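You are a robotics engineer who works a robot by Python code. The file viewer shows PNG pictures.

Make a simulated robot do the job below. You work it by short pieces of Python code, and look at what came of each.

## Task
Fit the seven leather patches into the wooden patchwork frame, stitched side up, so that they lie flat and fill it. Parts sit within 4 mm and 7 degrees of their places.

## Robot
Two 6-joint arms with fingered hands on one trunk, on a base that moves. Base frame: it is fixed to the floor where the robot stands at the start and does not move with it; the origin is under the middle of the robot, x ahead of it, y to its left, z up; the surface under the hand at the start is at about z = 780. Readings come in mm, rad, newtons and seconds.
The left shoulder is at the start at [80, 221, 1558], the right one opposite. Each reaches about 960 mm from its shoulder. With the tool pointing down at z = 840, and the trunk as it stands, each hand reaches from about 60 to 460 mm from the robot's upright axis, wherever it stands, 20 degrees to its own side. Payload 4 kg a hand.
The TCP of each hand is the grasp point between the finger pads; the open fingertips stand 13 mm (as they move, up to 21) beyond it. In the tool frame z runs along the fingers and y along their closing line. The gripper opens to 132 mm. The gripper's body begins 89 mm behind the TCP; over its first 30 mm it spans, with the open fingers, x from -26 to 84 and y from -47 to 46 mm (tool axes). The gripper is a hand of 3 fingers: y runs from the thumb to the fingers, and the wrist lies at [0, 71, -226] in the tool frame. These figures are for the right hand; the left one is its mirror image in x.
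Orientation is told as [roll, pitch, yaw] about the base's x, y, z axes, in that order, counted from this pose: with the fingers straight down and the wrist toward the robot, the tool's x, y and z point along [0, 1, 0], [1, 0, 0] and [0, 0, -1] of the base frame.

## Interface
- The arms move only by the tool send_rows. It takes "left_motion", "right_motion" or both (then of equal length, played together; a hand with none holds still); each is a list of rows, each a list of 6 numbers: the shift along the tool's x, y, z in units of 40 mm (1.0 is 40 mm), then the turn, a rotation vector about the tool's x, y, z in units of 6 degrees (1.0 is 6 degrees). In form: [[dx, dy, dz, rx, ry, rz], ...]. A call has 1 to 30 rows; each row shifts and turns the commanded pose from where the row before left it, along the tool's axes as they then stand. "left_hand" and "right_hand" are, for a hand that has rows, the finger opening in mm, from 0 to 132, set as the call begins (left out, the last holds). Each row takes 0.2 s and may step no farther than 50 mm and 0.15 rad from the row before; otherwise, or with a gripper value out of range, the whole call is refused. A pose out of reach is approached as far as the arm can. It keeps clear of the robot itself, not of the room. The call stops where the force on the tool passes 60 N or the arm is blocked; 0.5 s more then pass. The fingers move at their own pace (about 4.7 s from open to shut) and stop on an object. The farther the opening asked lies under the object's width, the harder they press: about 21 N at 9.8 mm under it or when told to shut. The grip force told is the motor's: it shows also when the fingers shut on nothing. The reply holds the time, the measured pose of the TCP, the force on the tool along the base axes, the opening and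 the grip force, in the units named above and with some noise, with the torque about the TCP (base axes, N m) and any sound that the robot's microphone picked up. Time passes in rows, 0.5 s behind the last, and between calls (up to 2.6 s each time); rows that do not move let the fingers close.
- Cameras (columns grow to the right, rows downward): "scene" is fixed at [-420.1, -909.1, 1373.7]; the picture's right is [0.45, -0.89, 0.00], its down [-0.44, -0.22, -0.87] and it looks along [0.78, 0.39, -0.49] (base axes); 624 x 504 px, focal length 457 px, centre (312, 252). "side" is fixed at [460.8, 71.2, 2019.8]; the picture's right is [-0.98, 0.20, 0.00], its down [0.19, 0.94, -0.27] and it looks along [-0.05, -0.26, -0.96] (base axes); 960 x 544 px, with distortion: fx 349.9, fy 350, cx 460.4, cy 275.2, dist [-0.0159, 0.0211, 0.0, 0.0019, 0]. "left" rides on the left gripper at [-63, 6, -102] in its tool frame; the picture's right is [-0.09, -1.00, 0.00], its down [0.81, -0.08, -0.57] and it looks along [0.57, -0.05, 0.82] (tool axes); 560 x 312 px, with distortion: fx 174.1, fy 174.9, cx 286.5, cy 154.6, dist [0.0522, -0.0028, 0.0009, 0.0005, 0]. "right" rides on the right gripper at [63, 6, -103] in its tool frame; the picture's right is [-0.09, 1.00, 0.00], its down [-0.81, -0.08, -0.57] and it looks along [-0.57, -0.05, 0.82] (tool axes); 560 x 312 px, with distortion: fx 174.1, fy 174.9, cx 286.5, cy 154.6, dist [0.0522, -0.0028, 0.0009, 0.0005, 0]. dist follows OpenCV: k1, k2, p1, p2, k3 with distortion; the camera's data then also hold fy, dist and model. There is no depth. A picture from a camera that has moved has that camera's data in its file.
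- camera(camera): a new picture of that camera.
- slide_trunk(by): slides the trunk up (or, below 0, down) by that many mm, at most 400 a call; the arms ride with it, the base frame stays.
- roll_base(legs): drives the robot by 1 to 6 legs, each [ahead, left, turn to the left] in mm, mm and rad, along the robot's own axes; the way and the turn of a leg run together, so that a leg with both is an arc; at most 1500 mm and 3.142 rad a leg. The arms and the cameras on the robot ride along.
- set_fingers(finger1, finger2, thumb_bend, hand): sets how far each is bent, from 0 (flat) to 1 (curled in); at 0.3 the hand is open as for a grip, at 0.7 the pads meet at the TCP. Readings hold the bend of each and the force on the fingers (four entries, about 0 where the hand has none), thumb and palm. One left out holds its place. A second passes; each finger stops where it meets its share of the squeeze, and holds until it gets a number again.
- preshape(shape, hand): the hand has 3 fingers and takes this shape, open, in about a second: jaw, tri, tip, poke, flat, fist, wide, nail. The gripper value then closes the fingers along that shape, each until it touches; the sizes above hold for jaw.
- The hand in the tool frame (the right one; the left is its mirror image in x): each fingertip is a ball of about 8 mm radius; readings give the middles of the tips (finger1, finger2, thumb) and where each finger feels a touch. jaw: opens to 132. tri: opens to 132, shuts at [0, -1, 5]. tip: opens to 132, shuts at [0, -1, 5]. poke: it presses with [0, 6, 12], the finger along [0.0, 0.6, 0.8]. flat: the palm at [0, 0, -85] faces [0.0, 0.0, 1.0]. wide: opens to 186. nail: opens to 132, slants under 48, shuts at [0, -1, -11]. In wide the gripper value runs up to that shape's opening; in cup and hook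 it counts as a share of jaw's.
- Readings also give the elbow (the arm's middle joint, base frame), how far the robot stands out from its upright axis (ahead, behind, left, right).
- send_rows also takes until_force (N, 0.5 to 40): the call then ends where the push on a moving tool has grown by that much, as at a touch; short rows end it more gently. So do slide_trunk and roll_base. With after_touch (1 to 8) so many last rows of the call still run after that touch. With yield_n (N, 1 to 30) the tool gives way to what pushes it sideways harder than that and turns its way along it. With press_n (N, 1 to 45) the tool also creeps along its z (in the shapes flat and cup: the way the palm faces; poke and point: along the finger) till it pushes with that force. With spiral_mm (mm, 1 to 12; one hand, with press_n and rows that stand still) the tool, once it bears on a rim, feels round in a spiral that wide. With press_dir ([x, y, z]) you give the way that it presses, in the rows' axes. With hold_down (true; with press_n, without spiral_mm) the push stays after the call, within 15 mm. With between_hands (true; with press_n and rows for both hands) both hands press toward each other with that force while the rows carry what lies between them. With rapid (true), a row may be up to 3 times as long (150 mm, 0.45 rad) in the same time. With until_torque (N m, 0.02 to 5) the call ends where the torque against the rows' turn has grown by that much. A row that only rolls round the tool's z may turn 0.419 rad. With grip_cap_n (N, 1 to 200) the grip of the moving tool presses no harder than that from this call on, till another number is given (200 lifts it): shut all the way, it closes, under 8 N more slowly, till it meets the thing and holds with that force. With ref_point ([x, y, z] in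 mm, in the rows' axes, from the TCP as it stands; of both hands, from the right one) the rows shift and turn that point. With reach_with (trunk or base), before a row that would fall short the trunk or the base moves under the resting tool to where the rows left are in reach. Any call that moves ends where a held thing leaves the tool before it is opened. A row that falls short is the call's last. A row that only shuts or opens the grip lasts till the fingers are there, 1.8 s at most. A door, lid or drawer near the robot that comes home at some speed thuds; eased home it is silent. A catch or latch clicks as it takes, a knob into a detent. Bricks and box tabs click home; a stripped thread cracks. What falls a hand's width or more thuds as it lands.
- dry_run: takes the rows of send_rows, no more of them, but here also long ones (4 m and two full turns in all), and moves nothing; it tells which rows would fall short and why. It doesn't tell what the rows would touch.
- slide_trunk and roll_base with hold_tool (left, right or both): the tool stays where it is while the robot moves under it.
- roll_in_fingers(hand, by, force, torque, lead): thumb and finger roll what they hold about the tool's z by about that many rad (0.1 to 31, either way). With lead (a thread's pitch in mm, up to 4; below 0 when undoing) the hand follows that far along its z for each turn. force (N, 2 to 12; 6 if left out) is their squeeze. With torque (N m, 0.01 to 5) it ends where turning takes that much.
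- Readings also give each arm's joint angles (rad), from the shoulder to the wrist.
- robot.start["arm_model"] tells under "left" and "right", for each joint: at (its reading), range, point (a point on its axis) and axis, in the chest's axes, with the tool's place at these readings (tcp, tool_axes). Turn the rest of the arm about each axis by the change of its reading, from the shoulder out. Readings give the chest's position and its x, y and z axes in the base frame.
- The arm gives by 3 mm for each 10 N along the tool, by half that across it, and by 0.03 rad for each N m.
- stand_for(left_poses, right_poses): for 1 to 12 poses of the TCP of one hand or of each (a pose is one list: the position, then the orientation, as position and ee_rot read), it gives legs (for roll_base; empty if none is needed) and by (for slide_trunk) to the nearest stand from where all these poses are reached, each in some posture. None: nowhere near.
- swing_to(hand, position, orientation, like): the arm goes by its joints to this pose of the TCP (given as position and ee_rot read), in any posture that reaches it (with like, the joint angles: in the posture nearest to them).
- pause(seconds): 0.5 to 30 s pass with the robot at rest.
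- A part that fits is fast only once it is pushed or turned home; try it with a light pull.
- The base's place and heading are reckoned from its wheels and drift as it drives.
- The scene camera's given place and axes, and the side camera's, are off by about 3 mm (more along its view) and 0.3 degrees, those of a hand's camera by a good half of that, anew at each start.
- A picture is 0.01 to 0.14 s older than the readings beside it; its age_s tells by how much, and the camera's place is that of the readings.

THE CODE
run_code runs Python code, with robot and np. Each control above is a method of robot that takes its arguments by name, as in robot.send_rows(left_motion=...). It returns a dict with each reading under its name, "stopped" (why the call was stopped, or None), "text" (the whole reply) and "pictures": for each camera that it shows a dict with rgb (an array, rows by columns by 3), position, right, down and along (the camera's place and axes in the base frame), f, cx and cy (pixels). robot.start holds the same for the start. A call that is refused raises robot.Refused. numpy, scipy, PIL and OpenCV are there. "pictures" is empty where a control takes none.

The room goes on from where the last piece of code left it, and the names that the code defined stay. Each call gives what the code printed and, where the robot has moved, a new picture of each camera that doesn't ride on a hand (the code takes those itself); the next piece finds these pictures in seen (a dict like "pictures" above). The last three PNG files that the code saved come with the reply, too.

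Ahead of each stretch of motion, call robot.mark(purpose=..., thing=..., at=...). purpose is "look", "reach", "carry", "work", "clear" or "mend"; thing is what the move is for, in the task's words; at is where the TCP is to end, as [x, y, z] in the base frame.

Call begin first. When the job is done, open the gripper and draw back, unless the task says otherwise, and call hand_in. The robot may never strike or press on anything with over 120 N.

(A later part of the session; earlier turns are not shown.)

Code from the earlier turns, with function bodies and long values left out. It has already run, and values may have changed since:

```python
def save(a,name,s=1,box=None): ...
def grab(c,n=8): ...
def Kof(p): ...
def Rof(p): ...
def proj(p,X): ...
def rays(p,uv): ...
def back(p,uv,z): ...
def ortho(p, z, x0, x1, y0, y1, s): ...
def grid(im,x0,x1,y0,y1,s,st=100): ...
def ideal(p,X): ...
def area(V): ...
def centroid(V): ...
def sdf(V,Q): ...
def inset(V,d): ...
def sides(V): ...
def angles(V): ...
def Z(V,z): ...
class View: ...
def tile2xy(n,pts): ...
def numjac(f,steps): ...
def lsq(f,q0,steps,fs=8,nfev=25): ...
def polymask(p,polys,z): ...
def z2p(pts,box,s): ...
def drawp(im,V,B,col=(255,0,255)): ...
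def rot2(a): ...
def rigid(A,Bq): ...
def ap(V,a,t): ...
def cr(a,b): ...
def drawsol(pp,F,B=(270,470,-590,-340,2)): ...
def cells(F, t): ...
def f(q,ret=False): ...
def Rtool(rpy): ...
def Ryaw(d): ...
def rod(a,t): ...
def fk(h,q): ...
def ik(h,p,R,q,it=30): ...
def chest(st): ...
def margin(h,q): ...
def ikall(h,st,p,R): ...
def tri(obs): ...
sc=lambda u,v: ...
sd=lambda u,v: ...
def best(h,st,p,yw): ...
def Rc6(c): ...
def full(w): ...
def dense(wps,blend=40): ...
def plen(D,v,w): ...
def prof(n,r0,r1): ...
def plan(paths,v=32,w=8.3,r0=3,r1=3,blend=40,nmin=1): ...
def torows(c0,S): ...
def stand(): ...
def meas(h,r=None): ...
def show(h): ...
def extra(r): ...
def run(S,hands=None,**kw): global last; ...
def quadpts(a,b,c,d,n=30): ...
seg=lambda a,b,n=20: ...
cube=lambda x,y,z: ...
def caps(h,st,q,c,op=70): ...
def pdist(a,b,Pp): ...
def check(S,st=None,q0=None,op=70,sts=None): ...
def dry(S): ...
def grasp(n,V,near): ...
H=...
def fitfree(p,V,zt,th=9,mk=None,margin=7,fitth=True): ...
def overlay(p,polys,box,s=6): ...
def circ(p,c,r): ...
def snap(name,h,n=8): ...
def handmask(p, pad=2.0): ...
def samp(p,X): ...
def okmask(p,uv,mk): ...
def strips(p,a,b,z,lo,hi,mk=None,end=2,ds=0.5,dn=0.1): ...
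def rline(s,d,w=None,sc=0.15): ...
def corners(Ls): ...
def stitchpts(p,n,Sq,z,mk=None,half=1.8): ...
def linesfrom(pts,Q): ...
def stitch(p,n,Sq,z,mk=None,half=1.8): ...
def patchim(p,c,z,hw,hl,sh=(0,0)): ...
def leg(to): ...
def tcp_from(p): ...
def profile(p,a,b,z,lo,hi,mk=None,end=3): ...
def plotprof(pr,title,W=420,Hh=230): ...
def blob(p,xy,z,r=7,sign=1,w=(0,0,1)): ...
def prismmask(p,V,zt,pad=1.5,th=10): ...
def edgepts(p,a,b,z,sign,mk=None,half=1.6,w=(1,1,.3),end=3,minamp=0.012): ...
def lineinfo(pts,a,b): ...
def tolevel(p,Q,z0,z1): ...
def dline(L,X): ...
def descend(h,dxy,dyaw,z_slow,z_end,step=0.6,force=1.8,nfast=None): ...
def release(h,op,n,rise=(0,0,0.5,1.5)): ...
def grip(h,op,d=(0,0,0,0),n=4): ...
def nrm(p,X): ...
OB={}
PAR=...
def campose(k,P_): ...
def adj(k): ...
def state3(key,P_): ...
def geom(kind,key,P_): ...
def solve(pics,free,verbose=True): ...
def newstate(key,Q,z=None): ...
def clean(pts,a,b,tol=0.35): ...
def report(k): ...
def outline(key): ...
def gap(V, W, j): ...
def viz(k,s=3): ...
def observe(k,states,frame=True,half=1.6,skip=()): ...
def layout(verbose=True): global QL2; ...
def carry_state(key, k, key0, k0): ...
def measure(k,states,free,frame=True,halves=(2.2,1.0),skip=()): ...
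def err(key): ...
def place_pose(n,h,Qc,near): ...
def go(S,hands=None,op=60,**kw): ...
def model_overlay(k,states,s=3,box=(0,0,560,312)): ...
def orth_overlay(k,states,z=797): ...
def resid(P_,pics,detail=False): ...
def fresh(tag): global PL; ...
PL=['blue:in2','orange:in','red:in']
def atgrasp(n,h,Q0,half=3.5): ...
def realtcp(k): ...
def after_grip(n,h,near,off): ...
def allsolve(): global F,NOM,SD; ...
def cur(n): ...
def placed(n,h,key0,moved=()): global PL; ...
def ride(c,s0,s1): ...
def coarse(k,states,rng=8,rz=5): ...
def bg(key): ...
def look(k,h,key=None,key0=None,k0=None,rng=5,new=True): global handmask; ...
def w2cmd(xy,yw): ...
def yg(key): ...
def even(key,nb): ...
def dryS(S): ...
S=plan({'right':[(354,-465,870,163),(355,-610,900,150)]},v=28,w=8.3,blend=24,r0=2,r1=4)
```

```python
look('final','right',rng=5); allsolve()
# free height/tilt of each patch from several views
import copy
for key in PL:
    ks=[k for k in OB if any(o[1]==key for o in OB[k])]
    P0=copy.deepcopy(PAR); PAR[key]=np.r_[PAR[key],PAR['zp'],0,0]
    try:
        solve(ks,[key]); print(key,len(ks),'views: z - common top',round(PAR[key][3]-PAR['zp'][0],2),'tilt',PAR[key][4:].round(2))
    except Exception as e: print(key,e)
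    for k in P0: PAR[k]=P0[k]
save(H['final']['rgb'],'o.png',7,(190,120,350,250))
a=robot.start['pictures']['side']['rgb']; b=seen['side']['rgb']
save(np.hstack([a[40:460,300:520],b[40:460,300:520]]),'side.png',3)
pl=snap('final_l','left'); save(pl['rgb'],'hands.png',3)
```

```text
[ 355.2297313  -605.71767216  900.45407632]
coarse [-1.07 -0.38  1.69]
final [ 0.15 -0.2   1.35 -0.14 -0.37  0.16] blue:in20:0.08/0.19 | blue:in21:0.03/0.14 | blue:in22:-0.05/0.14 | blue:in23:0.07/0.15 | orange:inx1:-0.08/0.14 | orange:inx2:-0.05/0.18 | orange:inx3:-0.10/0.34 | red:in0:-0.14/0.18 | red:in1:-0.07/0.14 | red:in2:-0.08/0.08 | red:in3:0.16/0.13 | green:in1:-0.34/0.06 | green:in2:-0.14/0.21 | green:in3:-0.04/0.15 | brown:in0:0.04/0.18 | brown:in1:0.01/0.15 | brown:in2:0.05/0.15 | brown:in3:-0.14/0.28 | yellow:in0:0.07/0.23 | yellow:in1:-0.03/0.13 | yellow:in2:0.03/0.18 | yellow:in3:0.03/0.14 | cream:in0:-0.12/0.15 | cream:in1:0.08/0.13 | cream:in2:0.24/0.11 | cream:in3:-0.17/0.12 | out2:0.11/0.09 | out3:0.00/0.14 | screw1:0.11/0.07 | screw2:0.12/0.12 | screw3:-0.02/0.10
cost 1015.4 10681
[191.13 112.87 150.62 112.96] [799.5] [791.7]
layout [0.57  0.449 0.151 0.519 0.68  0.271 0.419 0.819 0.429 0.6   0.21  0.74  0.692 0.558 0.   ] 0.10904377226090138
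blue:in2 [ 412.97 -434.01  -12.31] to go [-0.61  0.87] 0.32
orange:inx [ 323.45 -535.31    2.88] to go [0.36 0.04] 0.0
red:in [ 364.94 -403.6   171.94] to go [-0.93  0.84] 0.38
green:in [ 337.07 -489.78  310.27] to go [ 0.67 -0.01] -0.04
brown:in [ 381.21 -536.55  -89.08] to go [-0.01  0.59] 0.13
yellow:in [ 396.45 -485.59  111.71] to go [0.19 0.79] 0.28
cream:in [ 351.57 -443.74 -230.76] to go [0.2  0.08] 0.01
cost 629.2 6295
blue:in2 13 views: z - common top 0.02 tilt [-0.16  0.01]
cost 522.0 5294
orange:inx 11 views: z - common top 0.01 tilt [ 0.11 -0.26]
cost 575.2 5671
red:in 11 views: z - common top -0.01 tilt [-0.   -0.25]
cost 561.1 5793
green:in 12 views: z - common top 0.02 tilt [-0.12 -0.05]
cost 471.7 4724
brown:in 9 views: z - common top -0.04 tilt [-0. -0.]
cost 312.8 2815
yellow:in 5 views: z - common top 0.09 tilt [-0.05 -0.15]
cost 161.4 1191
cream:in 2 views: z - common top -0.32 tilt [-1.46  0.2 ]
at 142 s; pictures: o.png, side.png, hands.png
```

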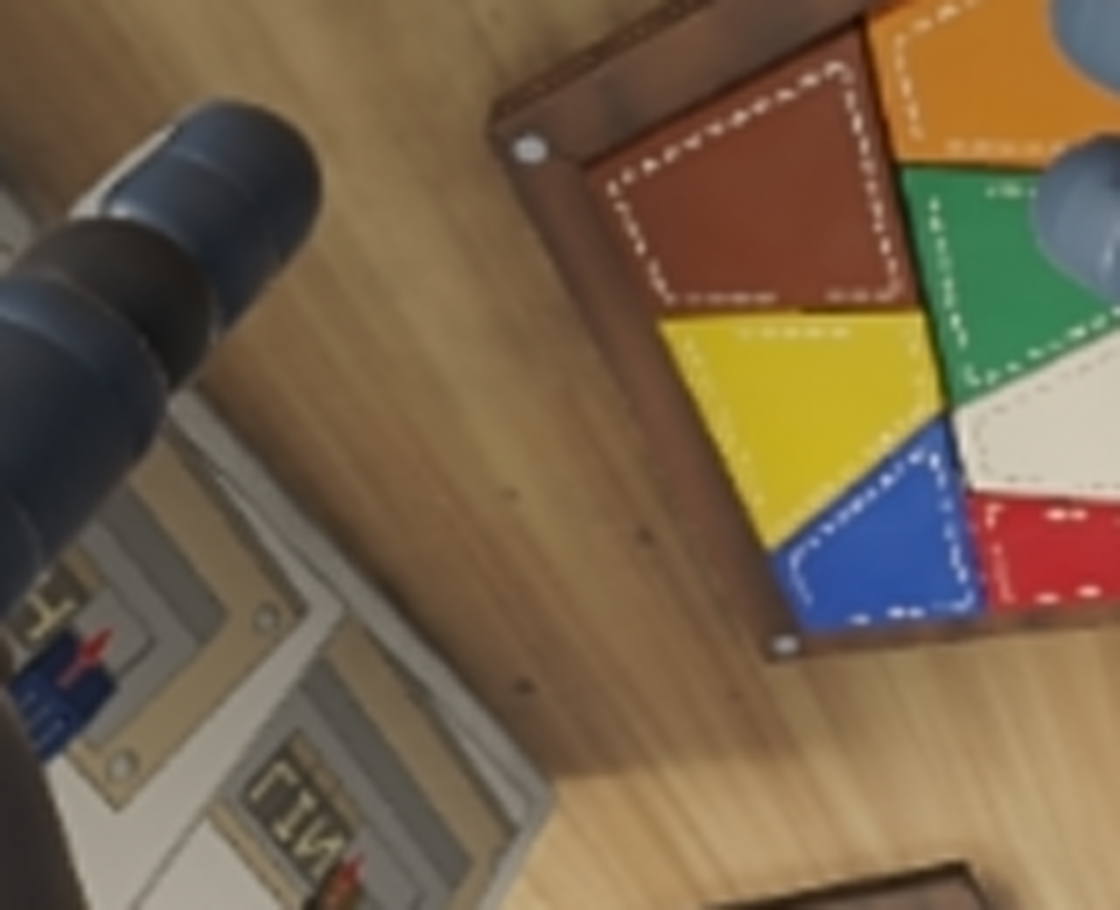

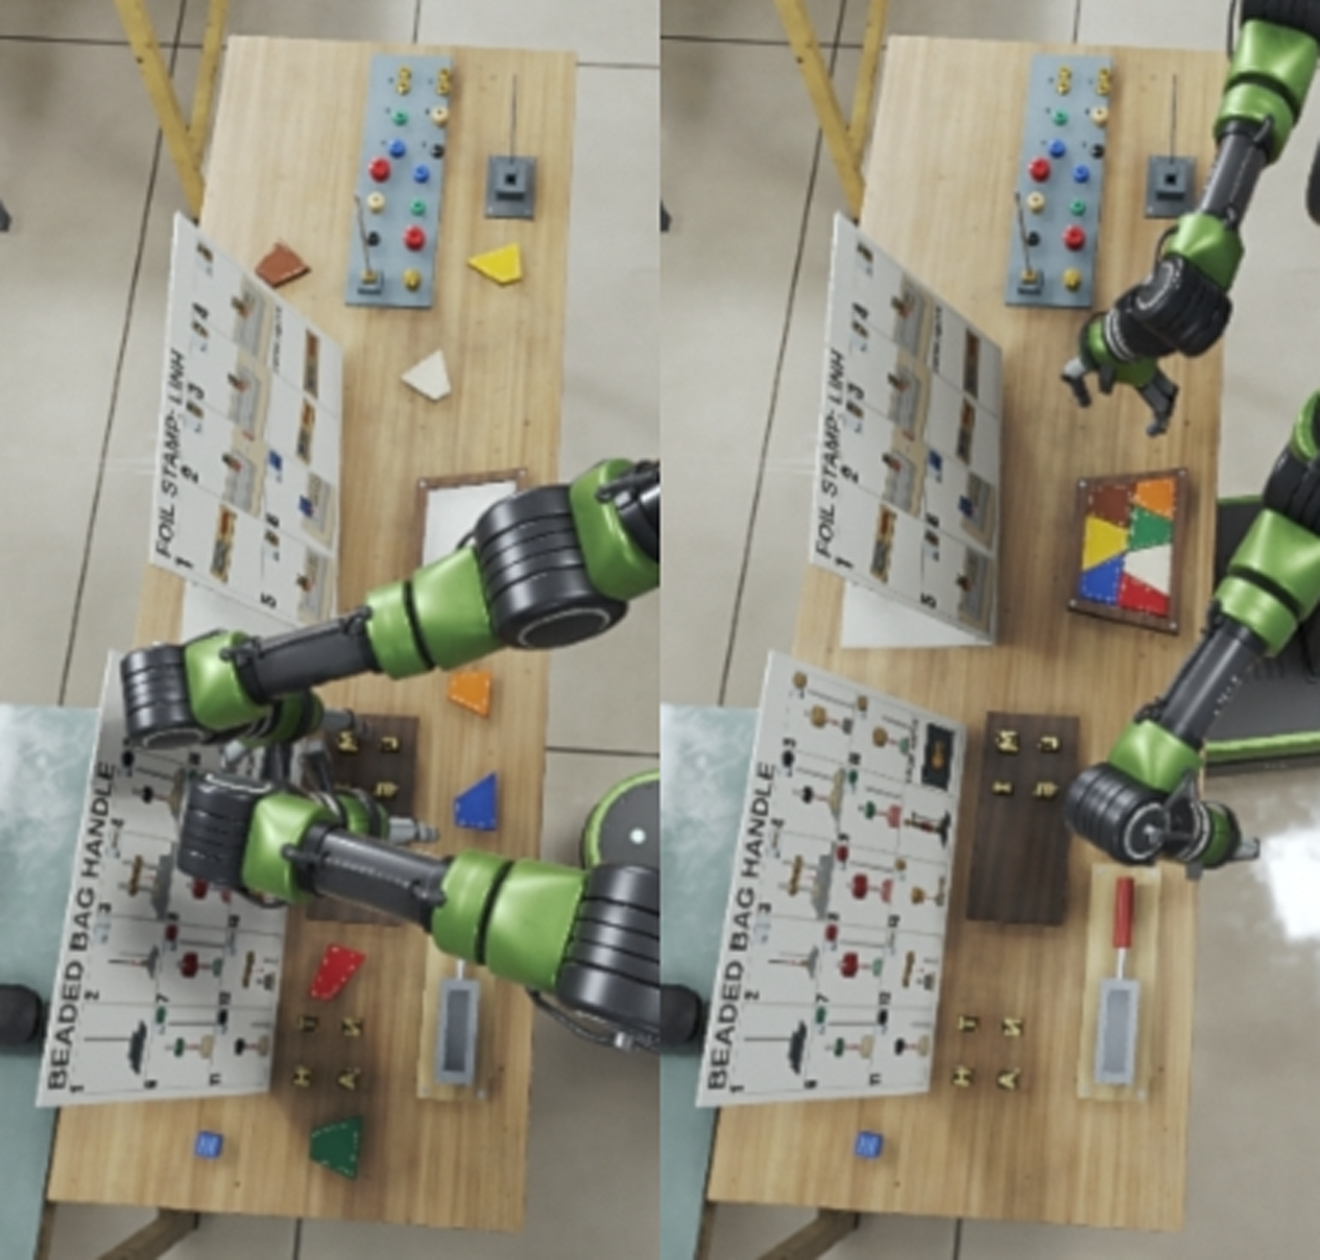

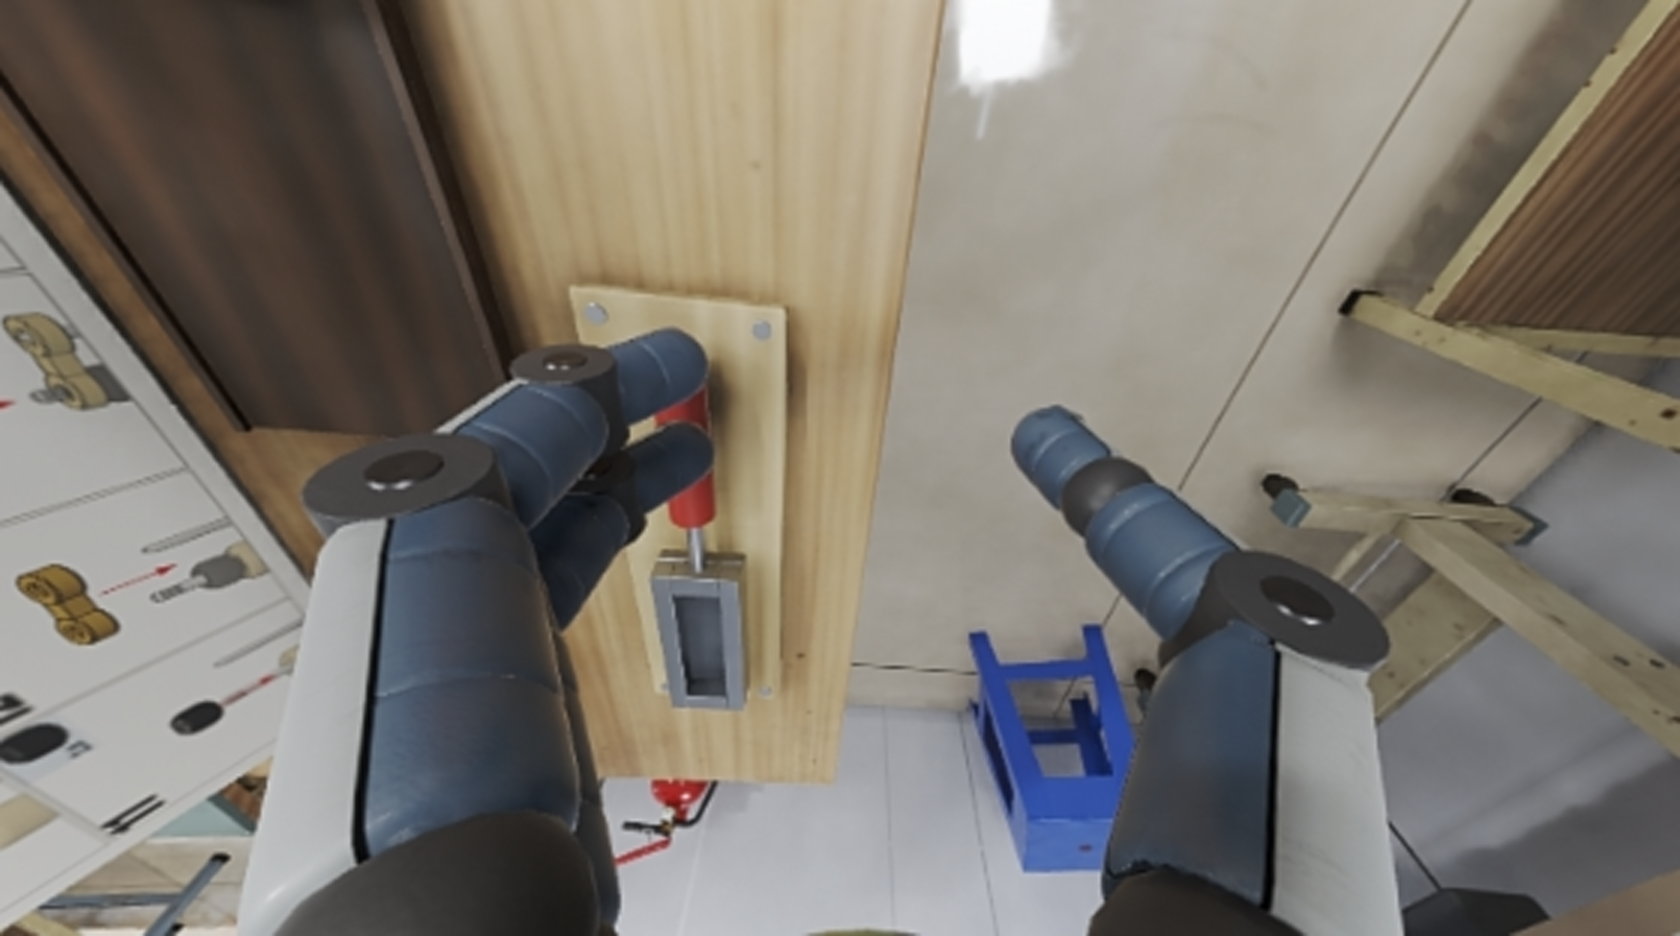

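Request:
hand_in()

```text
Handed in.
```

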